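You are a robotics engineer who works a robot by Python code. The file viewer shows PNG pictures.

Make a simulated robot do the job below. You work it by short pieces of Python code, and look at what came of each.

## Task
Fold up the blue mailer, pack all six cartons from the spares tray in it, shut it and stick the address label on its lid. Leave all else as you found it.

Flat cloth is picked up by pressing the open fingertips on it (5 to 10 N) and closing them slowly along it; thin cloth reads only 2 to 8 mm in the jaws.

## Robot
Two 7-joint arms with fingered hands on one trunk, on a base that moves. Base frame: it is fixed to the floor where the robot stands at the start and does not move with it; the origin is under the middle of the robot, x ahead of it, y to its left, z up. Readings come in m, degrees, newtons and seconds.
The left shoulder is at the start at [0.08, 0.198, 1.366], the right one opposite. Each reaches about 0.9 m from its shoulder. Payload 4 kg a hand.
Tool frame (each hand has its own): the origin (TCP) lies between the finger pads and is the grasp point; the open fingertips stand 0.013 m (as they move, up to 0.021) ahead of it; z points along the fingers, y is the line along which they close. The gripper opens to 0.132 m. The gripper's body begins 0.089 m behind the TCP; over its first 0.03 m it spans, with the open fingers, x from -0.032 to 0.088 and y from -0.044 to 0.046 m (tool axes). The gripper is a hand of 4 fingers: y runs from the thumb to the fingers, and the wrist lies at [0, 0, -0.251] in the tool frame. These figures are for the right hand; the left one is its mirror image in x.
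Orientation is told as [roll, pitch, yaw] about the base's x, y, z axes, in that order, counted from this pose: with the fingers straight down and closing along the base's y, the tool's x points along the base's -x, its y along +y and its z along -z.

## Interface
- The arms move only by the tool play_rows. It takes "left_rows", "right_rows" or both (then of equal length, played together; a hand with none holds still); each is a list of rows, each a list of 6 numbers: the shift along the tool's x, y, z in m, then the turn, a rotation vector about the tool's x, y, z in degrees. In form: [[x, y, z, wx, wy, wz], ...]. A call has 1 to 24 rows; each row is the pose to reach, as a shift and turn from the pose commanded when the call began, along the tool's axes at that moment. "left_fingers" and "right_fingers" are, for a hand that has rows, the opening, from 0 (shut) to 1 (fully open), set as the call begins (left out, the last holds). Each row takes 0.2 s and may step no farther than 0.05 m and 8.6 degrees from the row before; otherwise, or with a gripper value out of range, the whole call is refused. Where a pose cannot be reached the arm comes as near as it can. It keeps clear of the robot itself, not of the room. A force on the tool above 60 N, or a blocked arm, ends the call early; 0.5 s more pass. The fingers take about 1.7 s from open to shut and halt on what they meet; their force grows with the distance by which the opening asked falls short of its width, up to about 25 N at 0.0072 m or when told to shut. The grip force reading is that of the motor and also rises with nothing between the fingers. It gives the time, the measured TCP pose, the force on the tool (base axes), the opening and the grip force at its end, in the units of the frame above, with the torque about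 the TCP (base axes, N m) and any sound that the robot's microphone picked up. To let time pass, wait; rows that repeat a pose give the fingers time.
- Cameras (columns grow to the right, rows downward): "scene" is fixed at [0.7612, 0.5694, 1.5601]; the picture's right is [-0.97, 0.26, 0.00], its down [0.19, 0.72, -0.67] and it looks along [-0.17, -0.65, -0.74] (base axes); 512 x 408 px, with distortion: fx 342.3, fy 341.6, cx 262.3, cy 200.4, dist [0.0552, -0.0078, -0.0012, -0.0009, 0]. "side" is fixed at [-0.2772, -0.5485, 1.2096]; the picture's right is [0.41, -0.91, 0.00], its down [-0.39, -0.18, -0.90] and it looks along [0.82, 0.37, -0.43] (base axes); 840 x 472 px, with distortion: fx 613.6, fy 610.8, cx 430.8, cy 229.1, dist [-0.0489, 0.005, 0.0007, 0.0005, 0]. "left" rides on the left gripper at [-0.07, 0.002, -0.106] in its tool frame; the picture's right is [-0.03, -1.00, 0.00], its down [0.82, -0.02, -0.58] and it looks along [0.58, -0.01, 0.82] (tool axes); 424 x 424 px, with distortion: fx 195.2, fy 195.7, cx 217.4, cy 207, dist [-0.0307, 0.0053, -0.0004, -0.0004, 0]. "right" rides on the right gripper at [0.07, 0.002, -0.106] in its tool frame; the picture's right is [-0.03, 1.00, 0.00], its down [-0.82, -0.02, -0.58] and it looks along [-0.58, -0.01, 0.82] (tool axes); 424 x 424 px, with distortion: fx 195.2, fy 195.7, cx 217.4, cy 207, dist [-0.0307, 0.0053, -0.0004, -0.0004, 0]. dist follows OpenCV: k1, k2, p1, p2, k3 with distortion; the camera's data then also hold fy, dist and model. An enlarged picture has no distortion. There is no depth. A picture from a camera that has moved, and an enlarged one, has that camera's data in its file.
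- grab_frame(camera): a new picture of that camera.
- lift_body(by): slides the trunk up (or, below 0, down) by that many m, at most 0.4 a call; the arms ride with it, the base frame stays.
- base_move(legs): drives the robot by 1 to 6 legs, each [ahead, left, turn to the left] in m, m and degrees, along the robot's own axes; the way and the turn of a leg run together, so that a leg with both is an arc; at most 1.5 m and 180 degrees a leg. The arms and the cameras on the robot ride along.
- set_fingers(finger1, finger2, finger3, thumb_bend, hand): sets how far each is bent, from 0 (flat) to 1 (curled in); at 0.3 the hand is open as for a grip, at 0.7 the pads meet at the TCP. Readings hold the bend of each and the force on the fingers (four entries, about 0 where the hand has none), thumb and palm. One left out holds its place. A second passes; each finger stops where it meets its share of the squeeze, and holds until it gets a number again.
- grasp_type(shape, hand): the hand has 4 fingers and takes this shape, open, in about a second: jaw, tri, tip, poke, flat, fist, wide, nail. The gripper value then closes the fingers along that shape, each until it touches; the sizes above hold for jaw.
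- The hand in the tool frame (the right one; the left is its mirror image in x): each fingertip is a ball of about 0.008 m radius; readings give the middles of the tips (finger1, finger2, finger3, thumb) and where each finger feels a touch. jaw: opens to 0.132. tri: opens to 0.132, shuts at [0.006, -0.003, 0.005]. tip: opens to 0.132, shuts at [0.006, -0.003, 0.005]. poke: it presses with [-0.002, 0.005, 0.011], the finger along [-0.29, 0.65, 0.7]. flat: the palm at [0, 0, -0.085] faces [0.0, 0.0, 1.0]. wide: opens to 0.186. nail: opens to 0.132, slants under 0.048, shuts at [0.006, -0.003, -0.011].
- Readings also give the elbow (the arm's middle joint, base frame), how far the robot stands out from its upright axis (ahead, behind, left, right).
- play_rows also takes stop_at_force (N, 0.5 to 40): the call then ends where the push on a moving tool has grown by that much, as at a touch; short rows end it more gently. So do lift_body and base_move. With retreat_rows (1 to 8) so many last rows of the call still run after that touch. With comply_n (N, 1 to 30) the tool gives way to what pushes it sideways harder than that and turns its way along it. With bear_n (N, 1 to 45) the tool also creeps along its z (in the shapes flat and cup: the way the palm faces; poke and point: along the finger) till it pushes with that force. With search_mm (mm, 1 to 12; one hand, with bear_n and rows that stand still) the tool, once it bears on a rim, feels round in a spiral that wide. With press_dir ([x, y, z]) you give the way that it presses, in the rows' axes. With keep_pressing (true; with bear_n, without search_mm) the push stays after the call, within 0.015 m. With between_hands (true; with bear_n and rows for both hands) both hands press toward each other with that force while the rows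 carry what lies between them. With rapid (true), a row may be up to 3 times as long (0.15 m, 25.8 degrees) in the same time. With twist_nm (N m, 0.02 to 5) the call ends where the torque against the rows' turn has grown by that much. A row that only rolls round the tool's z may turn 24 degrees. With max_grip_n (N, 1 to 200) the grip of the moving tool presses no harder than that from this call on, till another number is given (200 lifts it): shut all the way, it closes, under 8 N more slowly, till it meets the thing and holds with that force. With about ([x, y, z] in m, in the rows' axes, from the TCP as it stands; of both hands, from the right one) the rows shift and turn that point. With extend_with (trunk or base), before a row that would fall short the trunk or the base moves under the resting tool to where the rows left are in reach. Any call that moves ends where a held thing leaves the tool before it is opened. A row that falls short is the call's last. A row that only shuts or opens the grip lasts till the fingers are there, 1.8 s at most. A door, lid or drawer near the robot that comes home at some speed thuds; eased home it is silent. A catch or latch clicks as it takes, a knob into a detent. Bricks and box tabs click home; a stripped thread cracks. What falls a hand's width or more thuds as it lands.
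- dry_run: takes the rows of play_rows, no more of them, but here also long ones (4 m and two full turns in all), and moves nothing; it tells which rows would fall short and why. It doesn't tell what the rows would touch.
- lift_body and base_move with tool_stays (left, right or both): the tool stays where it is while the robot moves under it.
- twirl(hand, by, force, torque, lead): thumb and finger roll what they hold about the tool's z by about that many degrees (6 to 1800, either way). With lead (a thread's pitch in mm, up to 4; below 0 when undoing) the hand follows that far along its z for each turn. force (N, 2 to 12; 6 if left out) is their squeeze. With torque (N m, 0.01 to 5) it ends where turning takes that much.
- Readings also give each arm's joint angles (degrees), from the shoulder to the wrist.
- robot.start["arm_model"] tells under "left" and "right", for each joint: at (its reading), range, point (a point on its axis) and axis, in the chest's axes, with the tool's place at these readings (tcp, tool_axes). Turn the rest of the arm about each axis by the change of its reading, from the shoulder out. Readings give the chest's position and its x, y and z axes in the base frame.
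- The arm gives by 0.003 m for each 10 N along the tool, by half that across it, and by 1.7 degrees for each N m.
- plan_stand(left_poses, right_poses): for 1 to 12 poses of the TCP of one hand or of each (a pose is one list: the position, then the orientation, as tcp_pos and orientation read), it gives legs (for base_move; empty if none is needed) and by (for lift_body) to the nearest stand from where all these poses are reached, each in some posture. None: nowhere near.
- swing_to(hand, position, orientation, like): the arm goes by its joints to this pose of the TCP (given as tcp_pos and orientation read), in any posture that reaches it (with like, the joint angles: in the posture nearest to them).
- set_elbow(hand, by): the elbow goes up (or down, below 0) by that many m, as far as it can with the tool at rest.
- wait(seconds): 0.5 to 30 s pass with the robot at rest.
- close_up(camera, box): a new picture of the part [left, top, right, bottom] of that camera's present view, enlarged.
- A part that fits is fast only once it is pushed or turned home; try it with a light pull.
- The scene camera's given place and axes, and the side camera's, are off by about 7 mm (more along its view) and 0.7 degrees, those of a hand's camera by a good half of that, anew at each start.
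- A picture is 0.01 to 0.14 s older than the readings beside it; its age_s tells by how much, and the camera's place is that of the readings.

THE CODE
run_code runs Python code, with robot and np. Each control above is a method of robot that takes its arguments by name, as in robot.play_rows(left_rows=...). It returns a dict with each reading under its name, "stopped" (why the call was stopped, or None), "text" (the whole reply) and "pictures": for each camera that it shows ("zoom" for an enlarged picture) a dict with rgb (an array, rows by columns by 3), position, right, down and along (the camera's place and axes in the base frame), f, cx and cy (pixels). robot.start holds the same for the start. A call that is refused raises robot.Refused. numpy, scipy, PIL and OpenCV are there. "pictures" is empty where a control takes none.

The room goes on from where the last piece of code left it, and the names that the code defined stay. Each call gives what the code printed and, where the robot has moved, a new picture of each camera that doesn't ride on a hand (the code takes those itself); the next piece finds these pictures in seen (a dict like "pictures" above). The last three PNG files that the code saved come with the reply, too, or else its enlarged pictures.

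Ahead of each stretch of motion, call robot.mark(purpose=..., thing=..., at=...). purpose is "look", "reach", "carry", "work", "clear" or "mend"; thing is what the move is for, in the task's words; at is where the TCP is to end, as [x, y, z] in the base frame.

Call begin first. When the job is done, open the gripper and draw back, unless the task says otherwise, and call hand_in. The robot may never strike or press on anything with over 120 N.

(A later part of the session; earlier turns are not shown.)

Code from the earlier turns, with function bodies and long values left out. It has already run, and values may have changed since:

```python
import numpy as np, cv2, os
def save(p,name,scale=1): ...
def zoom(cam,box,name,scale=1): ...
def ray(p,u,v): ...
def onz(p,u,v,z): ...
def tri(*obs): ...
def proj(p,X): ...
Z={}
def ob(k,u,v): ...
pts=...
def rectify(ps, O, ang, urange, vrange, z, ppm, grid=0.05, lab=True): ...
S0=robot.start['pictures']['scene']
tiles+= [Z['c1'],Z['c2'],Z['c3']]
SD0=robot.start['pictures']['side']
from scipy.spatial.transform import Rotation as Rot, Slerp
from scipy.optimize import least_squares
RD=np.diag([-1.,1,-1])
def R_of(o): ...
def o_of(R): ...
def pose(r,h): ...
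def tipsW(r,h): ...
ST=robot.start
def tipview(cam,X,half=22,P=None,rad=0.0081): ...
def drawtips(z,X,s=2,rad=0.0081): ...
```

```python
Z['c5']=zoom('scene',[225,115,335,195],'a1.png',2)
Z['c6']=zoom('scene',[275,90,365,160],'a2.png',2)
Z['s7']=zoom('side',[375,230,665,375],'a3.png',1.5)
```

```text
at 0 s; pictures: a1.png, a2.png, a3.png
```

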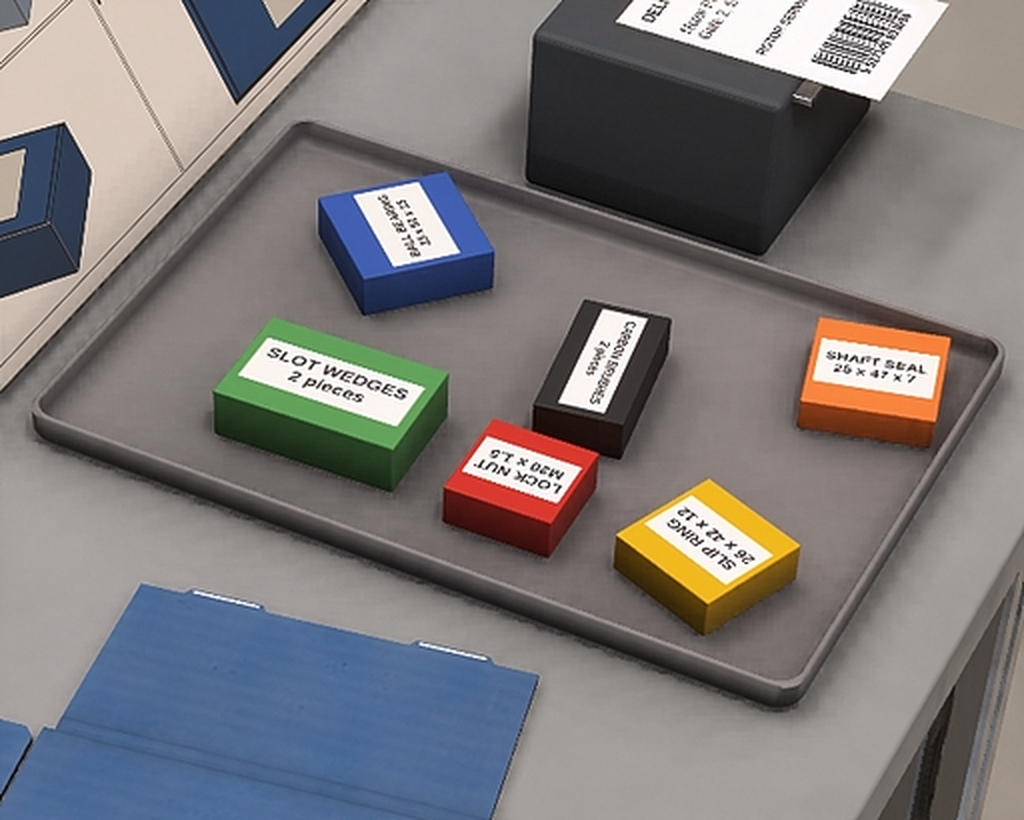

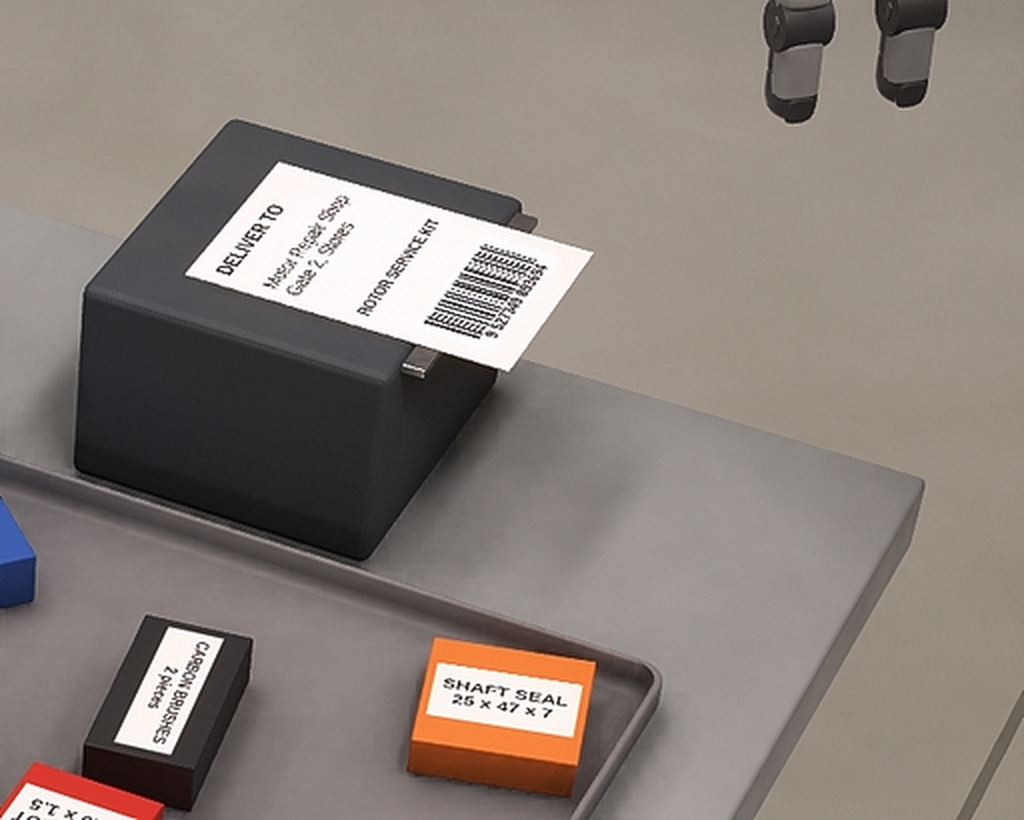

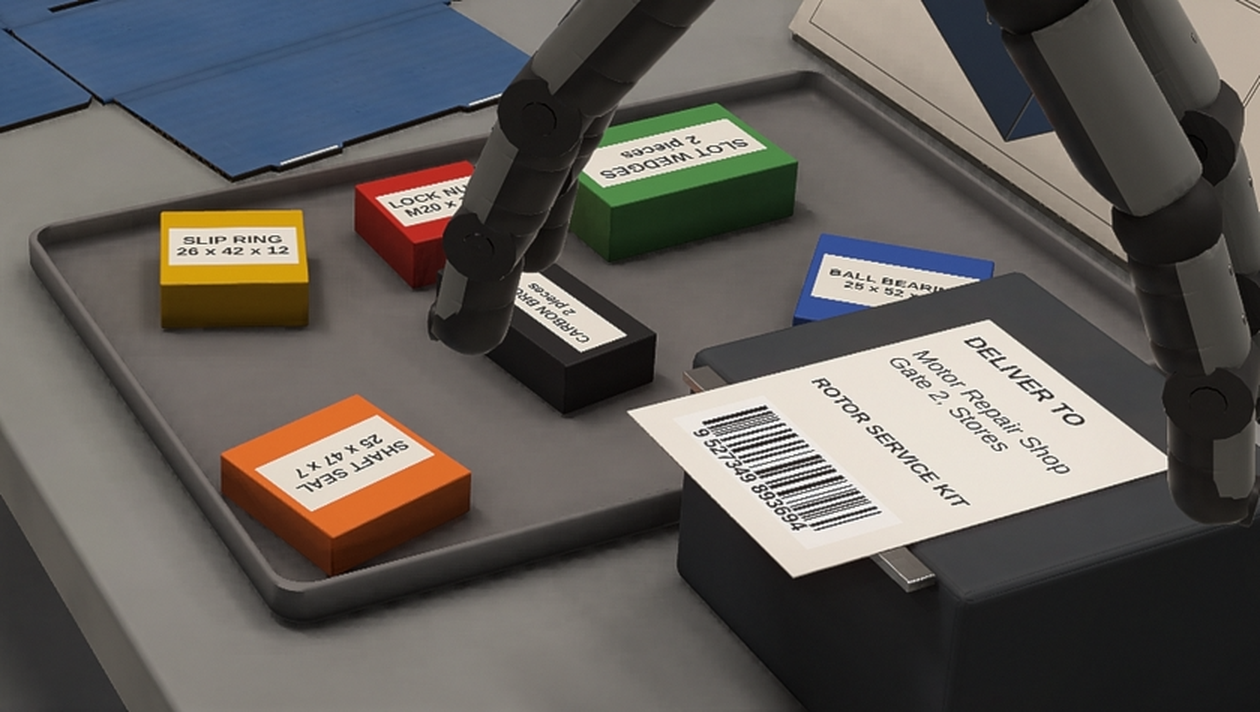

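```python
OBS=[]  # (cam,pic,u,v,key or X,sigma_px)
def camof(k): return {'s':'side','c':'scene','t':'scene','r':'right','l':'left'}[k[0]]
def addobs(k,u,v,what,scale=None,sig=1.0,cam=None):
    cam=cam or camof(k); s=scale or {'side':1.5,'scene':2,'right':2.5,'left':2.5}[cam]
    OBS.append((cam,Z[k],(u+.5)/s-.5,(v+.5)/s-.5,what,sig))
tl,tr=tipsW(ST,'left'),tipsW(ST,'right')
for k,u,v,X in [('tL',248,184,tl[3]),('tL',594,756,tl[0]),('tL',746,716,tl[1]),('tR',292,323,tr[2]),('tR',455,301,tr[3]),('tR',581,694,tr[1]),('tR',756,668,tr[0]),('s4',458,479,tr[0]),('s4',607,278,tr[1]),('s5',620,519,tr[3]),('s6',556,472,tl[1]),('s6',803,396,tl[0])]:
    addobs(k,u,v,X,sig=0.0006*Z[k]['f']/np.linalg.norm(X-Z[k]['position']))
P2=dict(pts)
P2.update({'lab_fl':[('s7',628,411),('c6',510,372),('r1',663,426)],'lab_fr':[('s7',794,577),('c6',593,252),('r1',446,254)],'lab_bl':[('s7',990,320),('c6',186,275),('r1',371,647)],'lab_br':[('c6',279,162),('r1',160,528)],
'green0':[('c5',273,319),('s7',799,161),('r1',584,797)],'green1':[('c5',448,372),('s7',610,206),('r1',717,717)],'green2':[('c5',393,450),('r1',795,759)],'green3':[('c5',214,392),('s7',718,103),('r1',661,836)],
'orange0':[('c5',819,317),('s7',471,473),('r1',776,400)],'orange1':[('c5',951,337),('s7',331,540),('r1',889,276)],'orange2':[('c5',936,419),('s7',221,452)],'orange3':[('c5',800,401),('s7',356,394)],
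'yellow0':[('c5',709,479),('s7',308,282)],'yellow1':[('c5',800,544),('s7',161,283)],'yellow2':[('c5',706,602),('s7',161,211)],'yellow3':[('c5',615,535),('s7',303,210)],
'red1':[('c5',598,454),('s7',415,242)],'red2':[('c5',550,523),('s7',355,180)],'red3':[('c5',444,487),('s7',467,160)],
'blue1':[('c5',494,252),('r1',548,648)],'blue2':[('c5',363,280),('s7',823,235),('r1',551,734)],'blue3':[('c5',318,199),('s7',993,261),('r1',415,741)],
'black0':[('c5',583,299),('s7',656,331),('r1',655,597)],'black1':[('c5',671,318),('s7',566,366),('r1',718,538)],'black2':[('c5',623,426),('r1',851,608)],'black3':[('c5',533,404),('r1',779,659)],
'Rtip_b':[('c1',446,78),('r1',786,833)]})
for key,v in P2.items():
    for k,u,w in v: addobs(k,u,w,key,sig=0.9 if k[0]!='r' else 0.7)
FLAT=list(pts.keys())+['Rtip_b']
CAMS=['scene','side','right','left']; COR={c:np.zeros(6) for c in CAMS}
def corr(p,cam,c=None):
    c=COR[cam] if c is None else c
    M=np.stack([p['right'],p['down'],p['along']],1); U_,_,Vt=np.linalg.svd(M); M=U_@Vt
    M2=M@Rot.from_rotvec(c[3:]).as_matrix()
    q=dict(p); q['position']=p['position']+M@c[:3]; q['right'],q['down'],q['along']=M2.T; return q
PT={}; ZTOP=[0.75]; ZKNOWN=[None]
def bundle(verbose=True):
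    keys=sorted({o[4] for o in OBS if isinstance(o[4],str)})
    X0=[tri(*[(corr(o[1],o[0]),o[2],o[3]) for o in OBS if isinstance(o[4],str) and o[4]==k])[0] for k in keys]
    x0=np.concatenate([np.concatenate([COR[c] for c in CAMS]),[ZTOP[0]],np.ravel(X0)])
    ki={k:i for i,k in enumerate(keys)}
    def f(x):
        C={c:x[6*i:6*i+6] for i,c in enumerate(CAMS)};X=x[25:].reshape(-1,3);res=[];cache={}
        for cam,p,u,v,w,s in OBS:
            if id(p) not in cache: cache[id(p)]=corr(p,cam,C[cam])
            res+=list((proj(cache[id(p)],X[ki[w]] if isinstance(w,str) else w)[0]-[u,v])/s)
        for c in CAMS:
            k=1 if c in('scene','side') else 0.55
            res+=list(C[c]/(k*np.array([.005,.005,.008,.009,.009,.009])))
        res+=[(X[ki[k],2]-x[24])/0.0004 for k in FLAT]
        if ZKNOWN[0]: res.append((x[24]-ZKNOWN[0])/0.0004)
        return np.array(res)
    s=least_squares(f,x0,loss='soft_l1',f_scale=2,x_scale=0.001)
    for i,c in enumerate(CAMS): COR[c]=s.x[6*i:6*i+6]
    ZTOP[0]=s.x[24]
    for k in keys: PT[k]=s.x[25:].reshape(-1,3)[ki[k]]
    r_=f(s.x)[:2*len(OBS)].reshape(-1,2)
    if verbose:
        for c in CAMS: print(c,COR[c][:3]*1000,np.degrees(COR[c][3:]))
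        cov=np.linalg.inv(s.jac.T@s.jac);print('ztop',ZTOP,np.sqrt(cov[24,24]),'rms',np.sqrt((r_**2).mean()))
        i=25+3*ki['FL'];print('FL sd',np.sqrt(np.diag(cov)[i:i+3]))
        for o,e in zip(OBS,r_):
            if np.abs(e).max()>2: print('big',o[0],o[4],e)
bundle()
for k in PT: print(k,PT[k])
```

```text
scene [-0.2017 -6.7446 -5.3617] [ 0.1822  0.062  -0.3231]
side [-3.485  -4.137  -2.0934] [ 0.1463 -0.0494  0.2   ]
right [-1.6565 -0.711   4.0384] [0.0735 0.1104 0.0601]
left [ 0. -0.  0.] [ 0. -0.  0.]
ztop [np.float64(0.7618072218548226)] 0.0004815396554102623 rms 0.525449099233201
FL sd [0.0009 0.0006 0.0005]
big scene [0.3757 0.2131 0.9256] [2.129  0.9667]
big side [ 0.209  -0.3929  0.926 ] [-2.4962  0.233 ]
BL [0.8367 0.0582 0.7617]
BR [ 0.7038 -0.1502  0.7619]
FL [0.698  0.1484 0.7617]
FLtop [0.6349 0.1868 0.7616]
FR [ 0.5645 -0.0614  0.7616]
FRtop [ 0.5025 -0.0201  0.7617]
Ltip_f [0.7873 0.2758 0.7618]
Rtip_b [ 0.6123 -0.278   0.7617]
Rtip_f [ 0.4858 -0.1961  0.7621]
black0 [ 0.4135 -0.3728  0.7816]
black1 [ 0.3836 -0.3537  0.7811]
black2 [ 0.4218 -0.2981  0.7804]
black3 [ 0.4509 -0.319   0.7803]
blue1 [ 0.4394 -0.4101  0.7822]
blue2 [ 0.4945 -0.406   0.7818]
blue3 [ 0.4986 -0.4609  0.7822]
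earBR [ 0.7091 -0.2433  0.7619]
earFL [0.6914 0.2422 0.7618]
earFR [ 0.4762 -0.0945  0.762 ]
flapL [ 1.0383 -0.003   0.762 ]
green0 [ 0.5359 -0.388   0.7851]
green1 [ 0.4789 -0.3386  0.7855]
green2 [ 0.5109 -0.3017  0.7848]
green3 [ 0.568  -0.3507  0.7852]
lab_bl [ 0.3704 -0.4757  0.8353]
lab_br [ 0.3188 -0.5316  0.8356]
lab_fl [ 0.2867 -0.3986  0.8352]
lab_fr [ 0.2352 -0.4544  0.8352]
lidL [ 1.0282 -0.0746  0.7617]
lidL0 [0.8958 0.0109 0.7618]
lidR0 [ 0.7713 -0.1834  0.762 ]
orange0 [ 0.325  -0.3442  0.777 ]
orange1 [ 0.2793 -0.3198  0.7768]
orange2 [ 0.3041 -0.2748  0.7779]
orange3 [ 0.35   -0.2986  0.7769]
red1 [ 0.4361 -0.2845  0.7811]
red2 [ 0.4654 -0.2512  0.7825]
red3 [ 0.497  -0.2807  0.7814]
yellow0 [ 0.3999 -0.2617  0.78  ]
yellow1 [ 0.3796 -0.2191  0.7805]
yellow2 [ 0.4227 -0.1984  0.7805]
yellow3 [ 0.4433 -0.2415  0.7799]
at 0 s; pictures: none, as the robot has not moved
```

```python
ZB=0.7618; TH=0.003; ZT=ZB-TH
O0=np.mean([PT[k] for k in ['FL','BL','FR','BR']],0)[:2]
d=(PT['BL']-PT['FL'])+(PT['BR']-PT['FR'])+ (PT['lidL']-PT['FLtop']); e=(PT['Ltip_f']-PT['Rtip_f'])
print(O0,np.degrees(np.arctan2(d[1],d[0])),np.degrees(np.arctan2(e[1],e[0]))-90)
A0=np.degrees(np.arctan2(e[1],e[0]))-90
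ct=[corr(t,'scene') for t in tiles]
save(rectify(ct,O0,A0,(-0.2,0.42),(-0.31,0.31),ZB,2000,0.02),'a1.png')
save(rectify(ct,O0,A0,(-0.3,0.55),(-0.85,0.45),ZT,1000),'a2.png')
save(rectify(ct,O0,A0,(-0.10,0.10),(0.09,0.3),ZB,5000,0.01),'a3.png')
```

```text
[ 0.7007 -0.0013] -33.269911699463876 -32.57375946583188
at 0 s; pictures: a1.png, a2.png, a3.png
```

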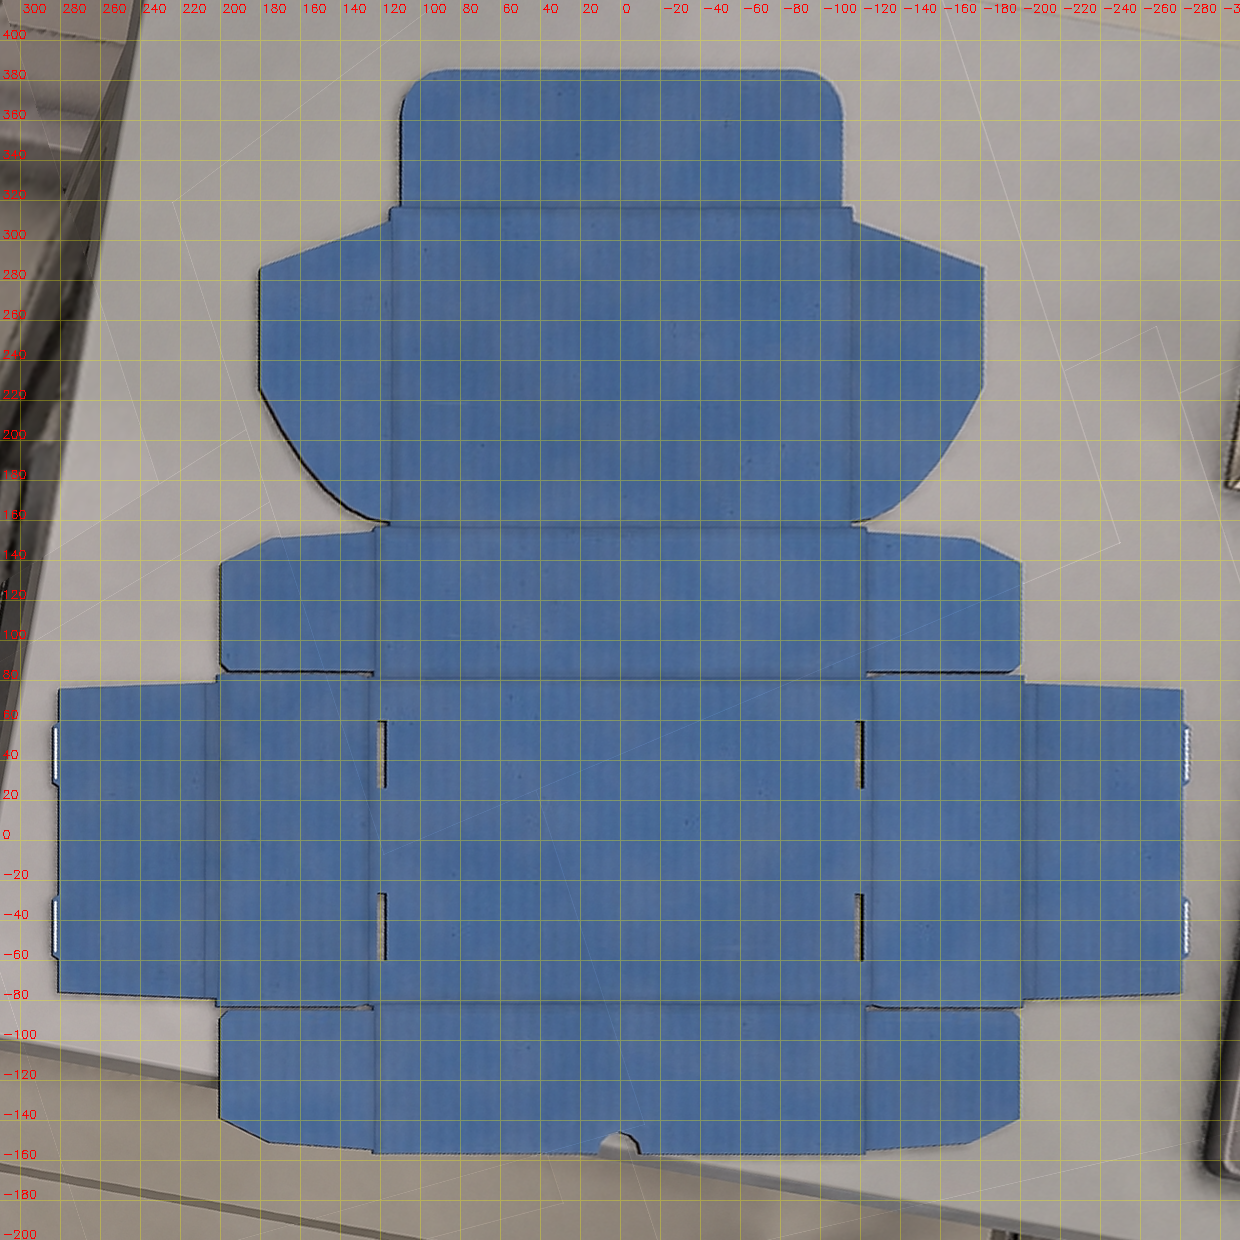

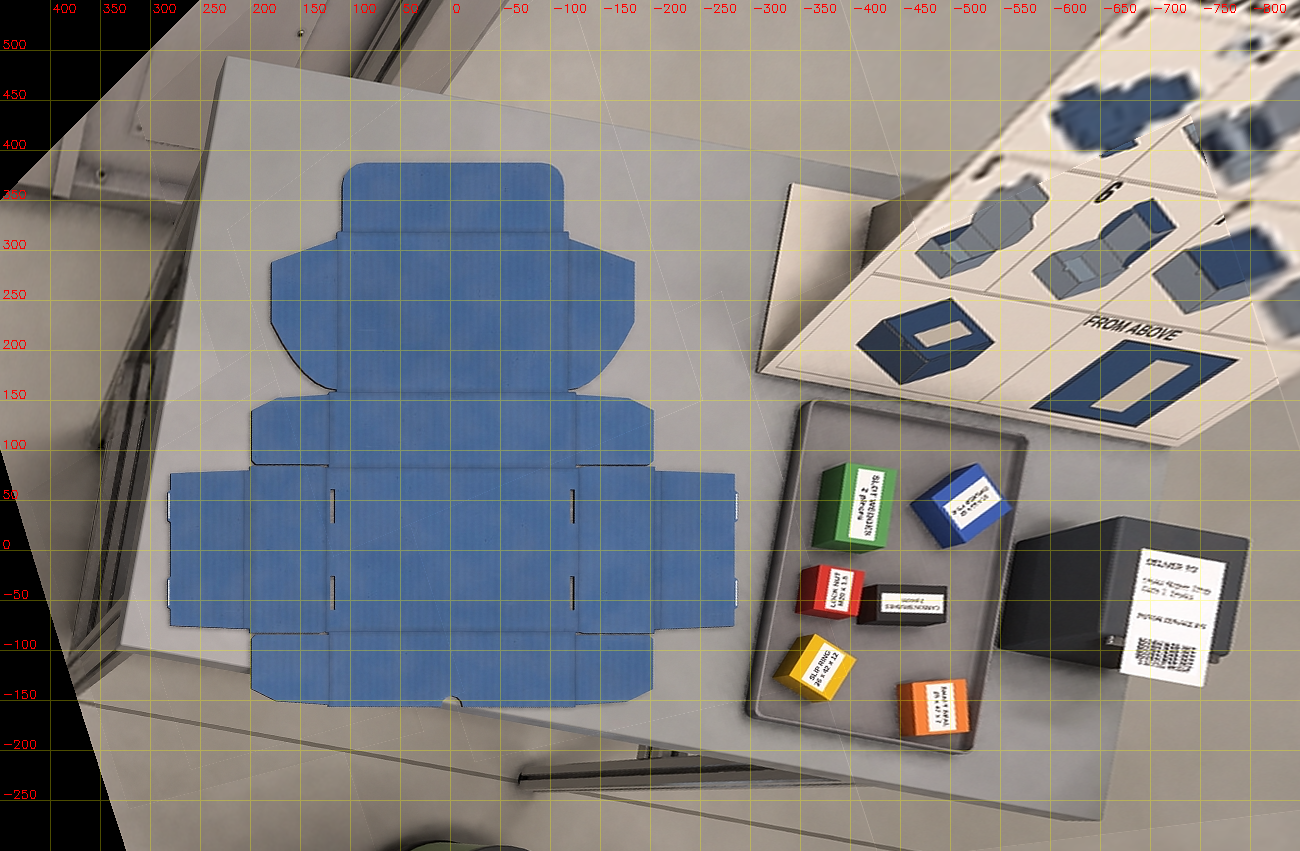

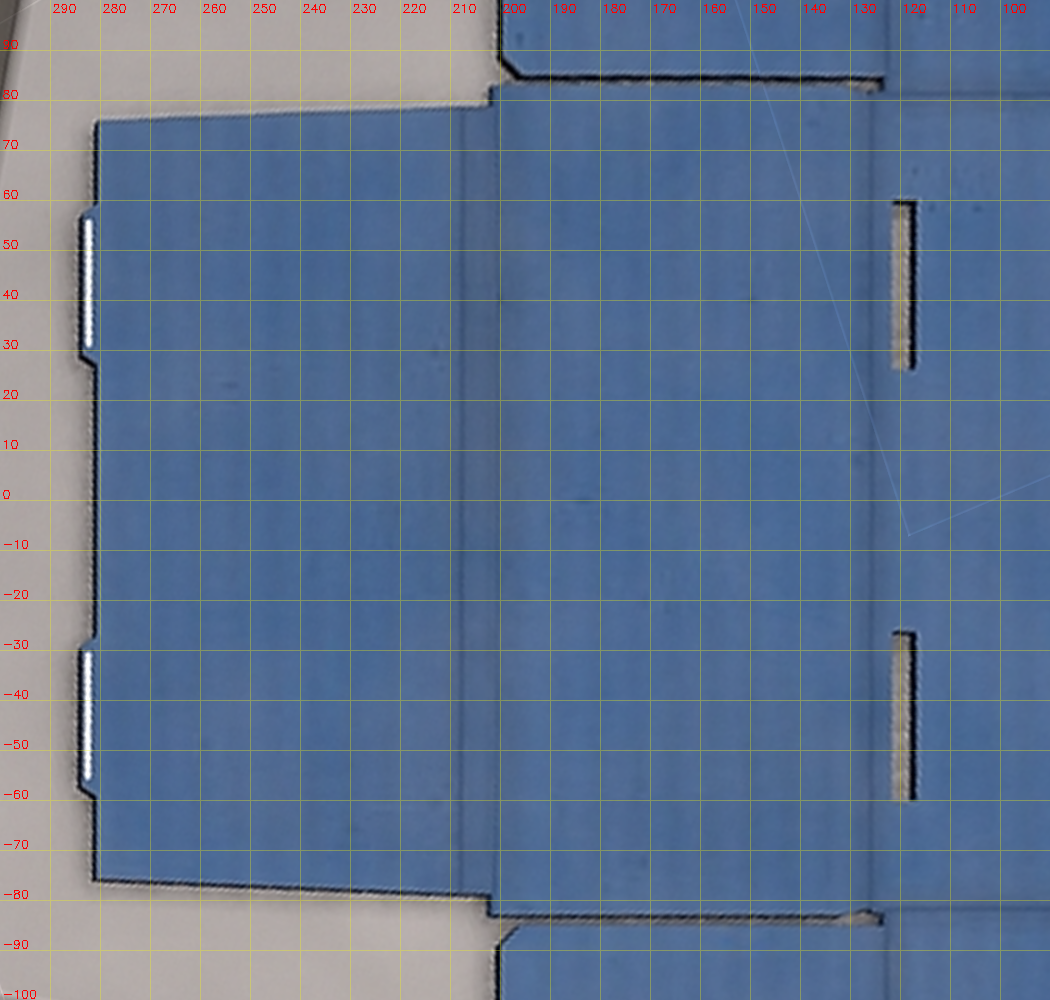

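```python
Z['s8']=robot.close_up(camera='side',box=[440,40,720,350])['pictures']['zoom']
def planeview(p,O,ex,ey,xr,yr,ppm,grid=0.01):
    xs=np.arange(xr[0],xr[1],1/ppm);ys=np.arange(yr[1],yr[0],-1/ppm);xx,yy=np.meshgrid(xs,ys)
    X=O+xx[...,None]*ex+yy[...,None]*ey
    q=proj(p,X.reshape(-1,3)).reshape(xx.shape+(2,)).astype(np.float32)
    out=cv2.remap(p['rgb'],q[...,0],q[...,1],cv2.INTER_CUBIC);out=(255*(out/255.)**0.7).astype(np.uint8);ov=out.copy()
    gx=np.arange(np.ceil(xr[0]/grid),xr[1]/grid)*grid;gy=np.arange(np.ceil(yr[0]/grid),yr[1]/grid)*grid
    for g in gx: x=int(round((g-xr[0])*ppm));cv2.line(ov,(x,0),(x,out.shape[0]),(255,255,0),1)
    for g in gy: y=int(round((yr[1]-g)*ppm));cv2.line(ov,(0,y),(out.shape[1],y),(255,255,0),1)
    out=cv2.addWeighted(ov,.3,out,.7,0)
    for g in gx: x=int(round((g-xr[0])*ppm));cv2.putText(out,'%d'%round(g*1000),(x+1,12),0,.4,(255,0,0),1)
    for g in gy: y=int(round((yr[1]-g)*ppm));cv2.putText(out,'%d'%round(g*1000),(1,y-2),0,.4,(255,0,0),1)
    return out
p,R=pose(ST,'right')
save(planeview(corr(Z['s8'],'side'),p+R[:,0]*0.028,-R[:,1],-R[:,2],(-0.1,0.1),(-0.03,0.2),4500),'a1.png')
Z['c7']=robot.close_up(camera='scene',box=[300,0,512,120])['pictures']['zoom']
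save(planeview(corr(Z['c7'],'scene'),p,-R[:,0],-R[:,2],(-0.2,0.15),(-0.03,0.3),3000,0.02),'a2.png')
save(robot.close_up(camera='side',box=[0,0,700,330])['pictures']['zoom'],'a3.png',1.5)
```

```text
at 0 s; pictures: a1.png, a2.png, a3.png
```

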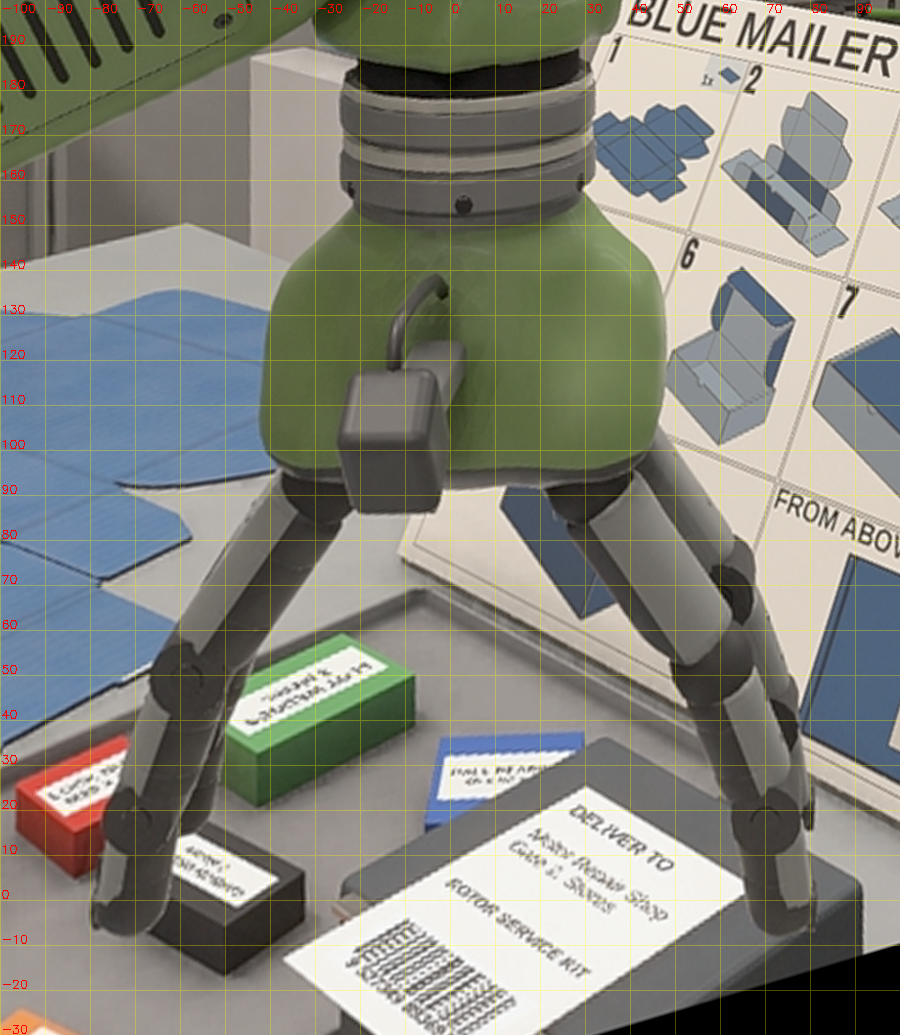

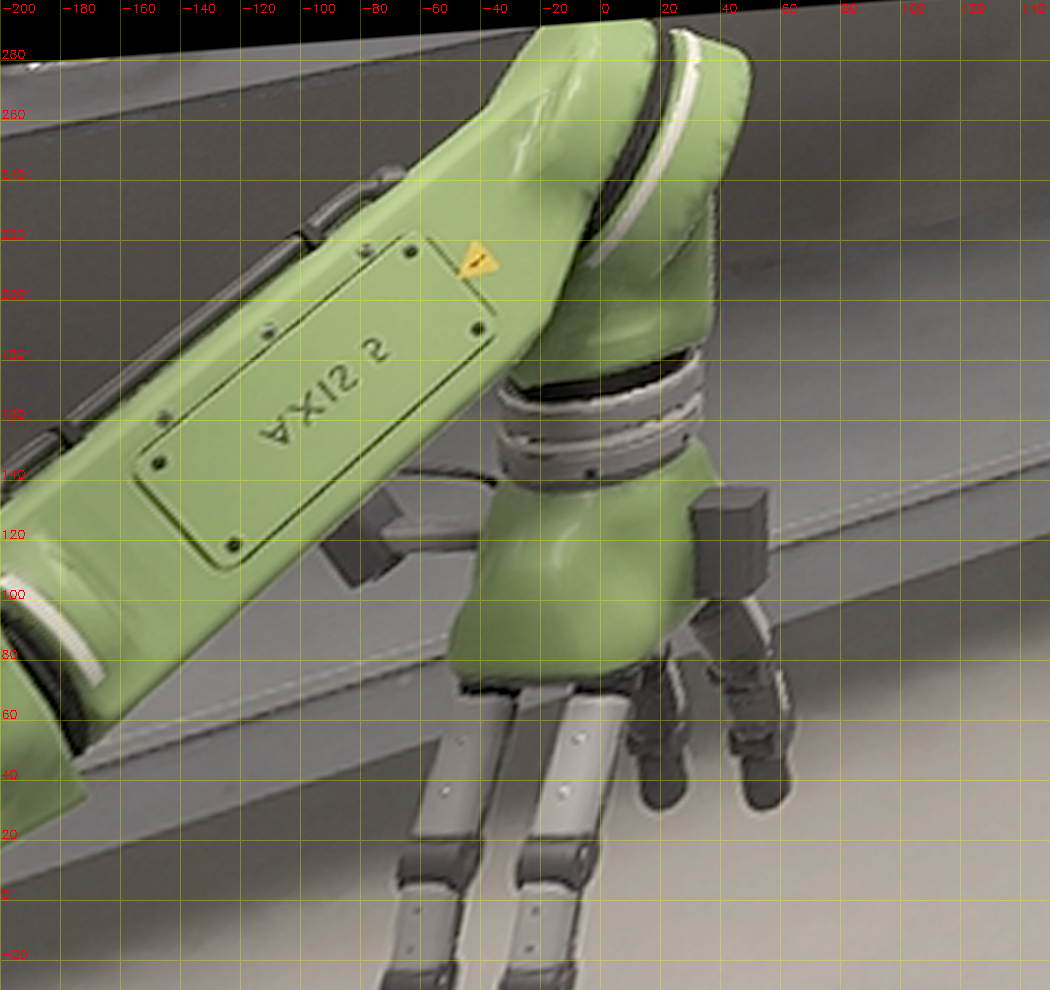

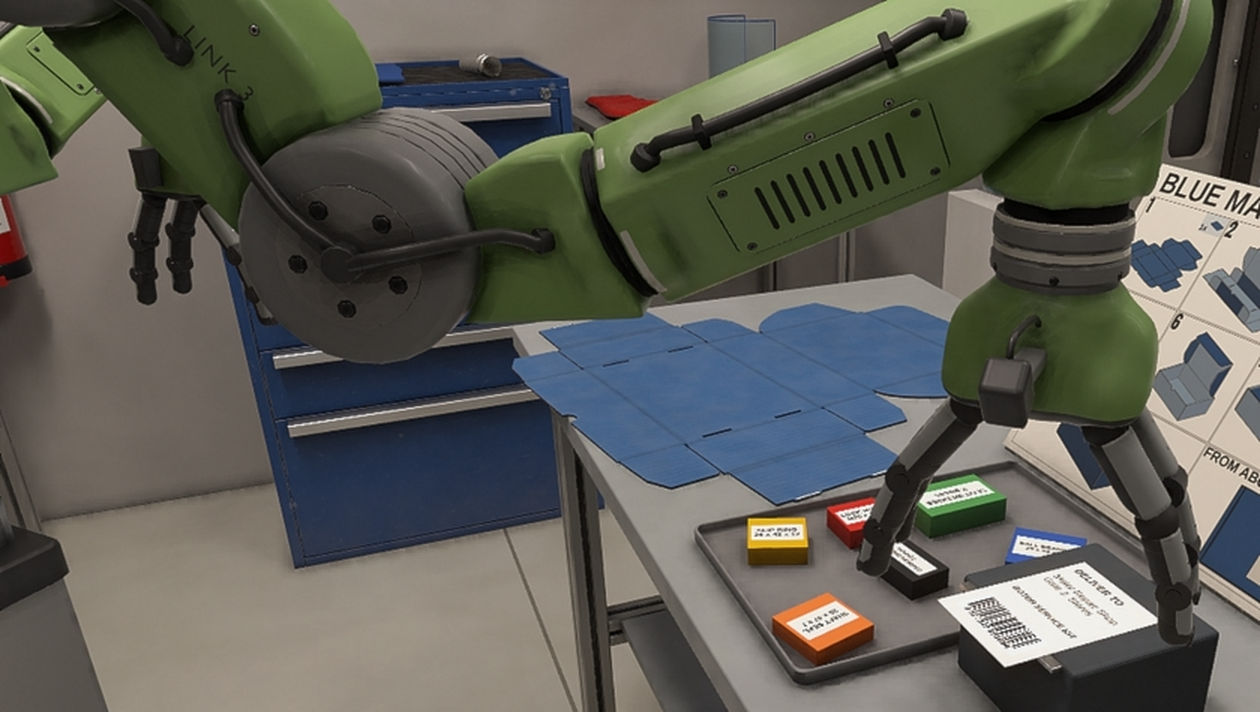

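```python
AM=robot.start['arm_model']
def rotm(a,t):
    K=np.array([[0,-a[2],a[1]],[a[2],0,-a[0]],[-a[1],a[0],0]]);return np.eye(3)+np.sin(t)*K+(1-np.cos(t))*K@K
ARM={}
for h in AM:
    m=AM[h];ax=np.array(m['axis']);ax/=np.linalg.norm(ax,axis=1)[:,None]
    T=np.array(m['tool_axes']).T;U_,_,Vt=np.linalg.svd(T)
    ARM[h]=dict(at=np.radians(m['at']),lim=np.radians(m['range']),pt=np.array(m['point']),ax=ax,tcp=np.array(m['tcp']),T=U_@Vt)
def fk(h,q):
    a=ARM[h];R=np.eye(3);t=np.zeros(3);P=[];A=[]
    for i in range(7):
        p=R@a['pt'][i]+t;w=R@a['ax'][i];P.append(p);A.append(w)
        Q=rotm(w,q[i]-a['at'][i]);R=Q@R;t=Q@(t-p)+p
    return R@a['tcp']+t,R@a['T'],np.array(P),np.array(A)
def rv(R): return Rot.from_matrix(R).as_rotvec()
def ik(h,p,R,q0,it=40,mar=3):
    a=ARM[h];q=np.array(q0,float);lo=a['lim'][:,0]+np.radians(mar);hi=a['lim'][:,1]-np.radians(mar);mid=(lo+hi)/2;hw=(hi-lo)/2
    for k in range(it):
        x,T,P,A=fk(h,q);e=np.concatenate([p-x,0.25*rv(R@T.T)])
        if k>3 and np.linalg.norm(e)<2e-4: break
        J=np.concatenate([np.cross(A,x-P).T,0.25*A.T])
        s=(q-mid)/hw;w=1/(1+0.3*s**2/(1.02-s**2));Ji=(w[:,None]*J.T)@np.linalg.inv((J*w)@J.T+2e-4*np.eye(6))
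        dq=Ji@e
        if k<4: dq+=(np.eye(7)-Ji@J)@(-0.15*s**3)
        n=np.abs(dq).max();q=np.clip(q+dq*min(1,0.4/max(n,1e-9)),lo,hi)
    x,T,P,A=fk(h,q)
    return q,np.linalg.norm(np.concatenate([p-x,0.25*rv(R@T.T)]))
def Rz(a): return Rot.from_euler('z',a,degrees=True).as_matrix()
def Rx(a): return Rot.from_euler('x',a,degrees=True).as_matrix()
def Ry(a): return Rot.from_euler('y',a,degrees=True).as_matrix()
def axes(z,x):
    z=np.array(z,float);z/=np.linalg.norm(z);x=np.array(x,float);x-=z*(x@z);x/=np.linalg.norm(x);return np.stack([x,np.cross(z,x),z],1)
class Fr:
    def __init__(s,O,ang,z=None): s.O=np.array([O[0],O[1],ZB if z is None else z]);s.ang=ang;s.R=Rz(ang)
    def w(s,p): return s.O+np.asarray(p,float)@s.R.T
    def l(s,P): return (np.asarray(P,float)-s.O)@s.R
    def W(s,pr): return s.w(pr[0]),s.R@pr[1]
    def L(s,pr): return s.l(pr[0]),s.R.T@pr[1]
B0=Fr(O0,A0)
TC=B0.w([-0.096,0.330,0]);TA=A0-10.1   # table's front-left corner, and its heading
TB=Fr(TC[:2],TA,ZT)
print(TC,TB.l(B0.w([[0.494,0.224,0],[-0.270,-0.651,0]])))
def at_tip(X,R,tip): return np.array(X,float)-R@np.array(tip,float),R
B1=Fr(B0.w([0,0.2,0])[:2],A0)
HL=axes([0,-1,0],[0,0,-1])  # left hand level, pointing to the right, camera up
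def chain(h,poses,ch,q0):
    c,a=ch;Rc=Rz(a);q=q0;out=[];err=0
    for p,R in poses:
        q,e=ik(h,Rc.T@(p-c),Rc.T@R,q);out.append(q);err=max(err,e)
    return np.array(out),err
def margin(h,Q): l=ARM[h]['lim'];return np.degrees(np.minimum(Q-l[:,0],l[:,1]-Q).min(0))
Lp=[]
for th in [0,45,90,125]:
    R=Ry(90-min(th,90))@HL;t=np.radians(th);Lp.append(at_tip([0.0815+0.045*np.cos(t),0.11,0.045*np.sin(t)-0.005],R,[0,-0.074,0.005]))
for th in [0,45,90,125]:
    R=Ry(-90+min(th,90))@HL;t=np.radians(th);Lp.append(at_tip([-0.0815-0.045*np.cos(t),0.11,0.045*np.sin(t)-0.005],R,[0,0.074,0.005]))
for pit,v,z in [(0,0.27,-0.012),(30,0.16,0.13),(60,0.07,0.1),(90,0.11,0.02)]:
    Lp.append(at_tip([0,v,z],Rx(pit)@axes([0,-1,0],[1,0,0]),[0,0.04,0.005]))
Lp=[B1.W(x) for x in Lp]
Rl=Ry(-45)@RD
Rp=[B0.W(at_tip([-0.01,-0.035,0.008],Rl,[0.018,0,0.005])),B1.W(at_tip([-0.01,-0.035,0.008],Rl,[0.018,0,0.005])),B1.W(at_tip([0,-0.035,0.008],RD,[0,0,0.005]))]
for pit,u,v,z in [(15,-0.1,-0.18,0.04),(15,0.1,-0.18,0.04)]:
    Rp.append(B1.W(at_tip([u,v,z],Rx(-pit)@axes([0,1,0],[0,0,1]),[0,0,0.005])))
print(Rl[:,2],Lp[0][1].round(2))
import itertools,time
t0=time.time();res=[]
qL0=np.radians([40,20,30,60,60,100,0]);qR0=ARM['right']['at'].copy()
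for du,dv,hd,zc in itertools.product([-0.30,-0.38],[-0.15,-0.05,0.05,0.15],[-30,-45,-60],[1.05,1.15,1.25]):
    c=TB.w([du,dv,0]);c[2]=zc
    QL,eL=chain('left',Lp,(c,hd),qL0);QR,eR=chain('right',Rp,(c,hd),qR0)
    res.append((max(eL,eR)>0.002,-min(margin('left',QL).min(),margin('right',QR).min()),du,dv,hd,zc,round(eL,4),round(eR,4),margin('left',QL).round(),margin('right',QR).round()))
res.sort(key=lambda r:(r[0],r[1] if not r[0] else r[6]+r[7]))
for r_ in res[:14]: print(r_[2:])
print(time.time()-t0)
```

```text
[0.7975 0.3285 0.7618] [[ 0.5994 -0.0009  0.003 ]
 [ 0.0007 -0.9963  0.003 ]]
[ 0.7071  0.     -0.7071] [[-0.84  0.   -0.54]
 [ 0.54 -0.   -0.84]
 [-0.   -1.    0.  ]]
(-0.3, -0.05, -60, 1.25, np.float64(0.4647), np.float64(0.1173), array([30., 39.,  3.,  3.,  3.,  3.,  3.]), array([69., 51., 14.,  3.,  3.,  3., 85.]))
(-0.3, -0.15, -60, 1.15, np.float64(0.4269), np.float64(0.1557), array([24., 44., 14.,  3.,  3.,  3.,  3.]), array([51., 54.,  7.,  3.,  3.,  3., 68.]))
(-0.3, -0.15, -45, 1.25, np.float64(0.4698), np.float64(0.1581), array([43., 49., 10.,  3.,  3.,  3.,  3.]), array([60., 51.,  7.,  3.,  3.,  3., 69.]))
(-0.38, -0.15, -60, 1.15, np.float64(0.4443), np.float64(0.1942), array([33., 54.,  9.,  3.,  3.,  3.,  3.]), array([59., 57.,  6.,  8.,  3.,  3., 64.]))
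(-0.3, 0.15, -60, 1.15, np.float64(0.4848), np.float64(0.1541), array([47., 14.,  3.,  3.,  3.,  3.,  3.]), array([ 72.,  42.,   7.,   3.,   3.,   3., 102.]))
(-0.3, -0.15, -60, 1.25, np.float64(0.4636), np.float64(0.188), array([20., 40.,  6.,  3.,  3.,  3.,  3.]), array([51., 59.,  3., 21.,  3.,  3., 71.]))
(-0.3, 0.15, -45, 1.25, np.float64(0.5185), np.float64(0.1467), array([23.,  7.,  3.,  3.,  3.,  3.,  3.]), array([ 52.,  51.,   4.,   5.,   3.,   3., 105.]))
(-0.3, 0.15, -30, 1.25, np.float64(0.5289), np.float64(0.1476), array([39., 25.,  3.,  3.,  3.,  3.,  3.]), array([ 29.,  48.,  14.,   3.,   3.,   3., 118.]))
(-0.38, -0.15, -45, 1.25, np.float64(0.4888), np.float64(0.2017), array([53., 61.,  8.,  3.,  3.,  3.,  3.]), array([71., 61.,  3., 22.,  3.,  3., 68.]))
(-0.38, -0.15, -60, 1.25, np.float64(0.4765), np.float64(0.2386), array([29., 55., 10.,  3.,  3.,  3.,  3.]), array([59., 59.,  3., 34.,  3.,  3., 64.]))
(-0.38, 0.15, -45, 1.15, np.float64(0.6083), np.float64(0.1351), array([59., 51.,  6., 19.,  3.,  3.,  3.]), array([58., 40.,  5.,  3.,  3.,  3., 96.]))
(-0.38, 0.05, -45, 1.15, np.float64(0.6661), np.float64(0.0981), array([80., 44., 14., 18.,  3.,  3.,  3.]), array([64., 39.,  3.,  3.,  3.,  3., 91.]))
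(-0.38, 0.15, -30, 1.15, np.float64(0.6009), np.float64(0.1761), array([55., 58.,  5.,  7.,  3.,  3.,  3.]), array([ 39.,  36.,   5.,   3.,   3.,   3., 110.]))
(-0.38, 0.15, -60, 1.15, np.float64(0.6304), np.float64(0.1691), array([59., 40.,  3.,  3.,  3.,  3.,  3.]), array([77., 42.,  6.,  8.,  3.,  3., 85.]))
15.27476191520691
at 0 s; pictures: none, as the robot has not moved
```

```python
for h in ARM:
    x,T,P,A=fk(h,np.zeros(7));print(h,x,'\n',T,'\n',P,'\n',A)
```

```text
left [ 0.0798  0.1977 -0.8921] 
 [[-0.      1.      0.0007]
 [ 1.      0.     -0.0003]
 [-0.0003  0.0007 -1.    ]] 
 [[ 0.079   0.1979  0.1002]
 [ 0.0791  0.1979  0.0001]
 [ 0.0792  0.1978 -0.1678]
 [ 0.1154  0.1978 -0.3357]
 [ 0.0794  0.1978 -0.4334]
 [ 0.0795  0.1977 -0.6408]
 [ 0.0796  0.1977 -0.7108]] 
 [[-0.0007  0.0003  1.    ]
 [ 0.     -1.      0.0003]
 [ 0.     -1.      0.0003]
 [ 0.     -1.      0.0003]
 [-0.0006  0.0003  1.    ]
 [-0.0003 -0.8657  0.5005]
 [-0.0007  0.0003  1.    ]]
right [ 0.0796 -0.1974 -0.8923] 
 [[-0.      1.      0.0006]
 [ 1.      0.     -0.0005]
 [-0.0005  0.0006 -1.    ]] 
 [[ 0.079  -0.1971  0.1003]
 [ 0.0791 -0.1971  0.0002]
 [ 0.0792 -0.1972 -0.1678]
 [ 0.1154 -0.1972 -0.3357]
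 [ 0.0794 -0.1972 -0.4333]
 [ 0.0795 -0.1973 -0.6409]
 [ 0.0795 -0.1973 -0.7109]] 
 [[ 0.0007 -0.0003 -1.    ]
 [ 0.     -1.      0.0003]
 [ 0.     -1.      0.0003]
 [ 0.     -1.      0.0003]
 [ 0.0006 -0.0004 -1.    ]
 [ 0.0003 -0.8662 -0.4998]
 [ 0.0006 -0.0005 -1.    ]]
at 0 s; pictures: none, as the robot has not moved
```

```python
def wrap(a): return (a+np.pi)%(2*np.pi)-np.pi
T0=np.array([[0,1.,0],[1,0,0],[0,0,-1]])
PHI=np.radians(np.arange(-10,171,3.0))   # forearm angle from straight down, toward ahead
def ikall(h,p,R,phi=PHI):
    # returns q[branch, n, 7] (rad), nan where not reachable
    sg=1 if h=='left' else -1
    w=p-0.2513*R[:,2]-np.array([0.0791,sg*0.1976,0]);az=np.arctan2(w[1],w[0]);rho=np.hypot(w[0],w[1])
    # planar: angle from down toward ahead
    ex=rho-(0.3052*np.sin(phi)-0.036*np.cos(phi));ed=-w[2]-(0.3052*np.cos(phi)+0.036*np.sin(phi))
    l1=0.168;l2=np.hypot(0.168,0.0362);of=np.arctan2(0.0362,0.168);D=np.hypot(ex,ed)
    with np.errstate(invalid='ignore'): b=np.arccos((D*D-l1*l1-l2*l2)/(2*l1*l2))
    q2=np.arctan2(ex,ed)-np.arctan2(l2*np.sin(b),l1+l2*np.cos(b));q3=b-of;q4=phi-q2-q3
    M=Rz(-np.degrees(az))@R@T0.T
    c,s=np.cos(phi),np.sin(phi);Rf=np.zeros((len(phi),3,3));Rf[:,0,0]=c;Rf[:,0,2]=s;Rf[:,1,1]=1;Rf[:,2,0]=-s;Rf[:,2,2]=c
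    W=Rf@M
    out=np.zeros((2,len(phi),7));a6=np.array([0,-np.sqrt(.75),0.5*sg])
    with np.errstate(invalid='ignore'): t6=np.arccos(1-(1-W[:,2,2])/0.75)
    for k,br in enumerate([1,-1]):
        q6=br*t6;R6=Rot.from_rotvec(np.nan_to_num(q6)[:,None]*a6).as_matrix()
        q5=wrap(np.arctan2(W[:,1,2],W[:,0,2])-np.arctan2(R6[:,1,2],R6[:,0,2]))
        q7=wrap(np.arctan2(R6[:,2,1],R6[:,2,0])-np.arctan2(W[:,2,1],W[:,2,0]))
        out[k]=np.stack([np.full_like(phi,sg*az),q2,q3,q4,sg*q5,q6,sg*q7],1)
    return out
def marg(h,Q):
    l=ARM[h]['lim'];m=np.degrees(np.minimum(Q-l[:,0],l[:,1]-Q));m[...,2]=np.degrees(np.minimum(Q[...,2]+0.21,l[2,1]-Q[...,2]));return np.nan_to_num(m,nan=-99).min(-1)
for h in ARM:
    a=ARM[h];Q=ikall(h,a['tcp'],a['T'],np.array([a['at'][1:4].sum()]));print(np.degrees(Q[:,0]).round(1),np.degrees(a['at']).round(1))
def best(h,P,ch):
    c,a=ch;Rc=Rz(a);Q=ikall(h,Rc.T@(P[0]-c),Rc.T@P[1]);m=marg(h,Q);i=m.argmax(1);return m[[0,1],i],np.degrees(Q[[0,1],i])
res=[]
for du,dv,hd,zc in itertools.product([-0.28,-0.33,-0.38,-0.45],[-0.25,-0.15,-0.05,0.05,0.15],[-15,-30,-45,-60,-75],[1.0,1.08,1.16,1.24]):
    c=TB.w([du,dv,0]);c[2]=zc
    mL=np.array([best('left',P,(c,hd))[0] for P in Lp]);mR=np.array([best('right',P,(c,hd))[0] for P in Rp])
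    res.append((min(mL[:,0].min(),mR[:,0].min()),min(mL.min(0).max(),mR.min(0).max()),du,dv,hd,zc,mL.min(0).round(),mR.min(0).round()))
for kk in (0,1):
    res.sort(key=lambda r:-r[kk])
    for r_ in res[:10]: print(np.round(r_[:6],2),r_[6],r_[7])
    print()
```

```text
[[  18.1  -41.5   67.2   86.   121.8  145.7 -166.4]
 [  18.1  -41.5   67.2   86.    58.3 -145.7  130.2]] [  18.1  -41.5   67.1   86.1  121.6  145.8 -166.5]
[[  67.8  -40.2   65.    87.8  120.1  147.7  -37.7]
 [  67.8  -40.2   65.    87.8   59.9 -147.7  -97.9]] [ 67.8 -40.   64.9  87.8 120.  147.8 -37.8]
[-45.35 -45.35  -0.28  -0.15 -45.     1.16] [-45. -45.] [-22. -22.]
[-54.75 -54.75  -0.28  -0.05 -45.     1.16] [-12.  -9.] [-55. -55.]
[-55.01 -55.01  -0.33  -0.15 -45.     1.08] [-55. -55.] [-40. -40.]
[-60.85 -60.85  -0.38  -0.15 -45.     1.  ] [-47. -47.] [-61. -61.]
[-65.37 -65.37  -0.33  -0.05 -45.     1.08] [-12. -12.] [-65. -65.]
[-71.64 -71.64  -0.28  -0.15 -60.     1.16] [-72. -72.] [-10. -10.]
[-72.49 -72.49  -0.33  -0.05 -30.     1.08] [-6. -4.] [-72. -72.]
[-74.32 -74.32  -0.38  -0.05 -30.     1.  ] [-6. -6.] [-74. -74.]
[-78.45 -78.45  -0.28  -0.05 -45.     1.08] [-35. -35.] [-78. -78.]
[-78.89 -78.89  -0.33  -0.05 -45.     1.  ] [-38. -38.] [-79. -79.]

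[-45.35 -45.35  -0.28  -0.15 -45.     1.16] [-45. -45.] [-22. -22.]
[-54.75 -54.75  -0.28  -0.05 -45.     1.16] [-12.  -9.] [-55. -55.]
[-55.01 -55.01  -0.33  -0.15 -45.     1.08] [-55. -55.] [-40. -40.]
[-60.85 -60.85  -0.38  -0.15 -45.     1.  ] [-47. -47.] [-61. -61.]
[-65.37 -65.37  -0.33  -0.05 -45.     1.08] [-12. -12.] [-65. -65.]
[-71.64 -71.64  -0.28  -0.15 -60.     1.16] [-72. -72.] [-10. -10.]
[-72.49 -72.49  -0.33  -0.05 -30.     1.08] [-6. -4.] [-72. -72.]
[-74.32 -74.32  -0.38  -0.05 -30.     1.  ] [-6. -6.] [-74. -74.]
[-78.45 -78.45  -0.28  -0.05 -45.     1.08] [-35. -35.] [-78. -78.]
[-78.89 -78.89  -0.33  -0.05 -45.     1.  ] [-38. -38.] [-79. -79.]
at 0 s; pictures: none, as the robot has not moved
```

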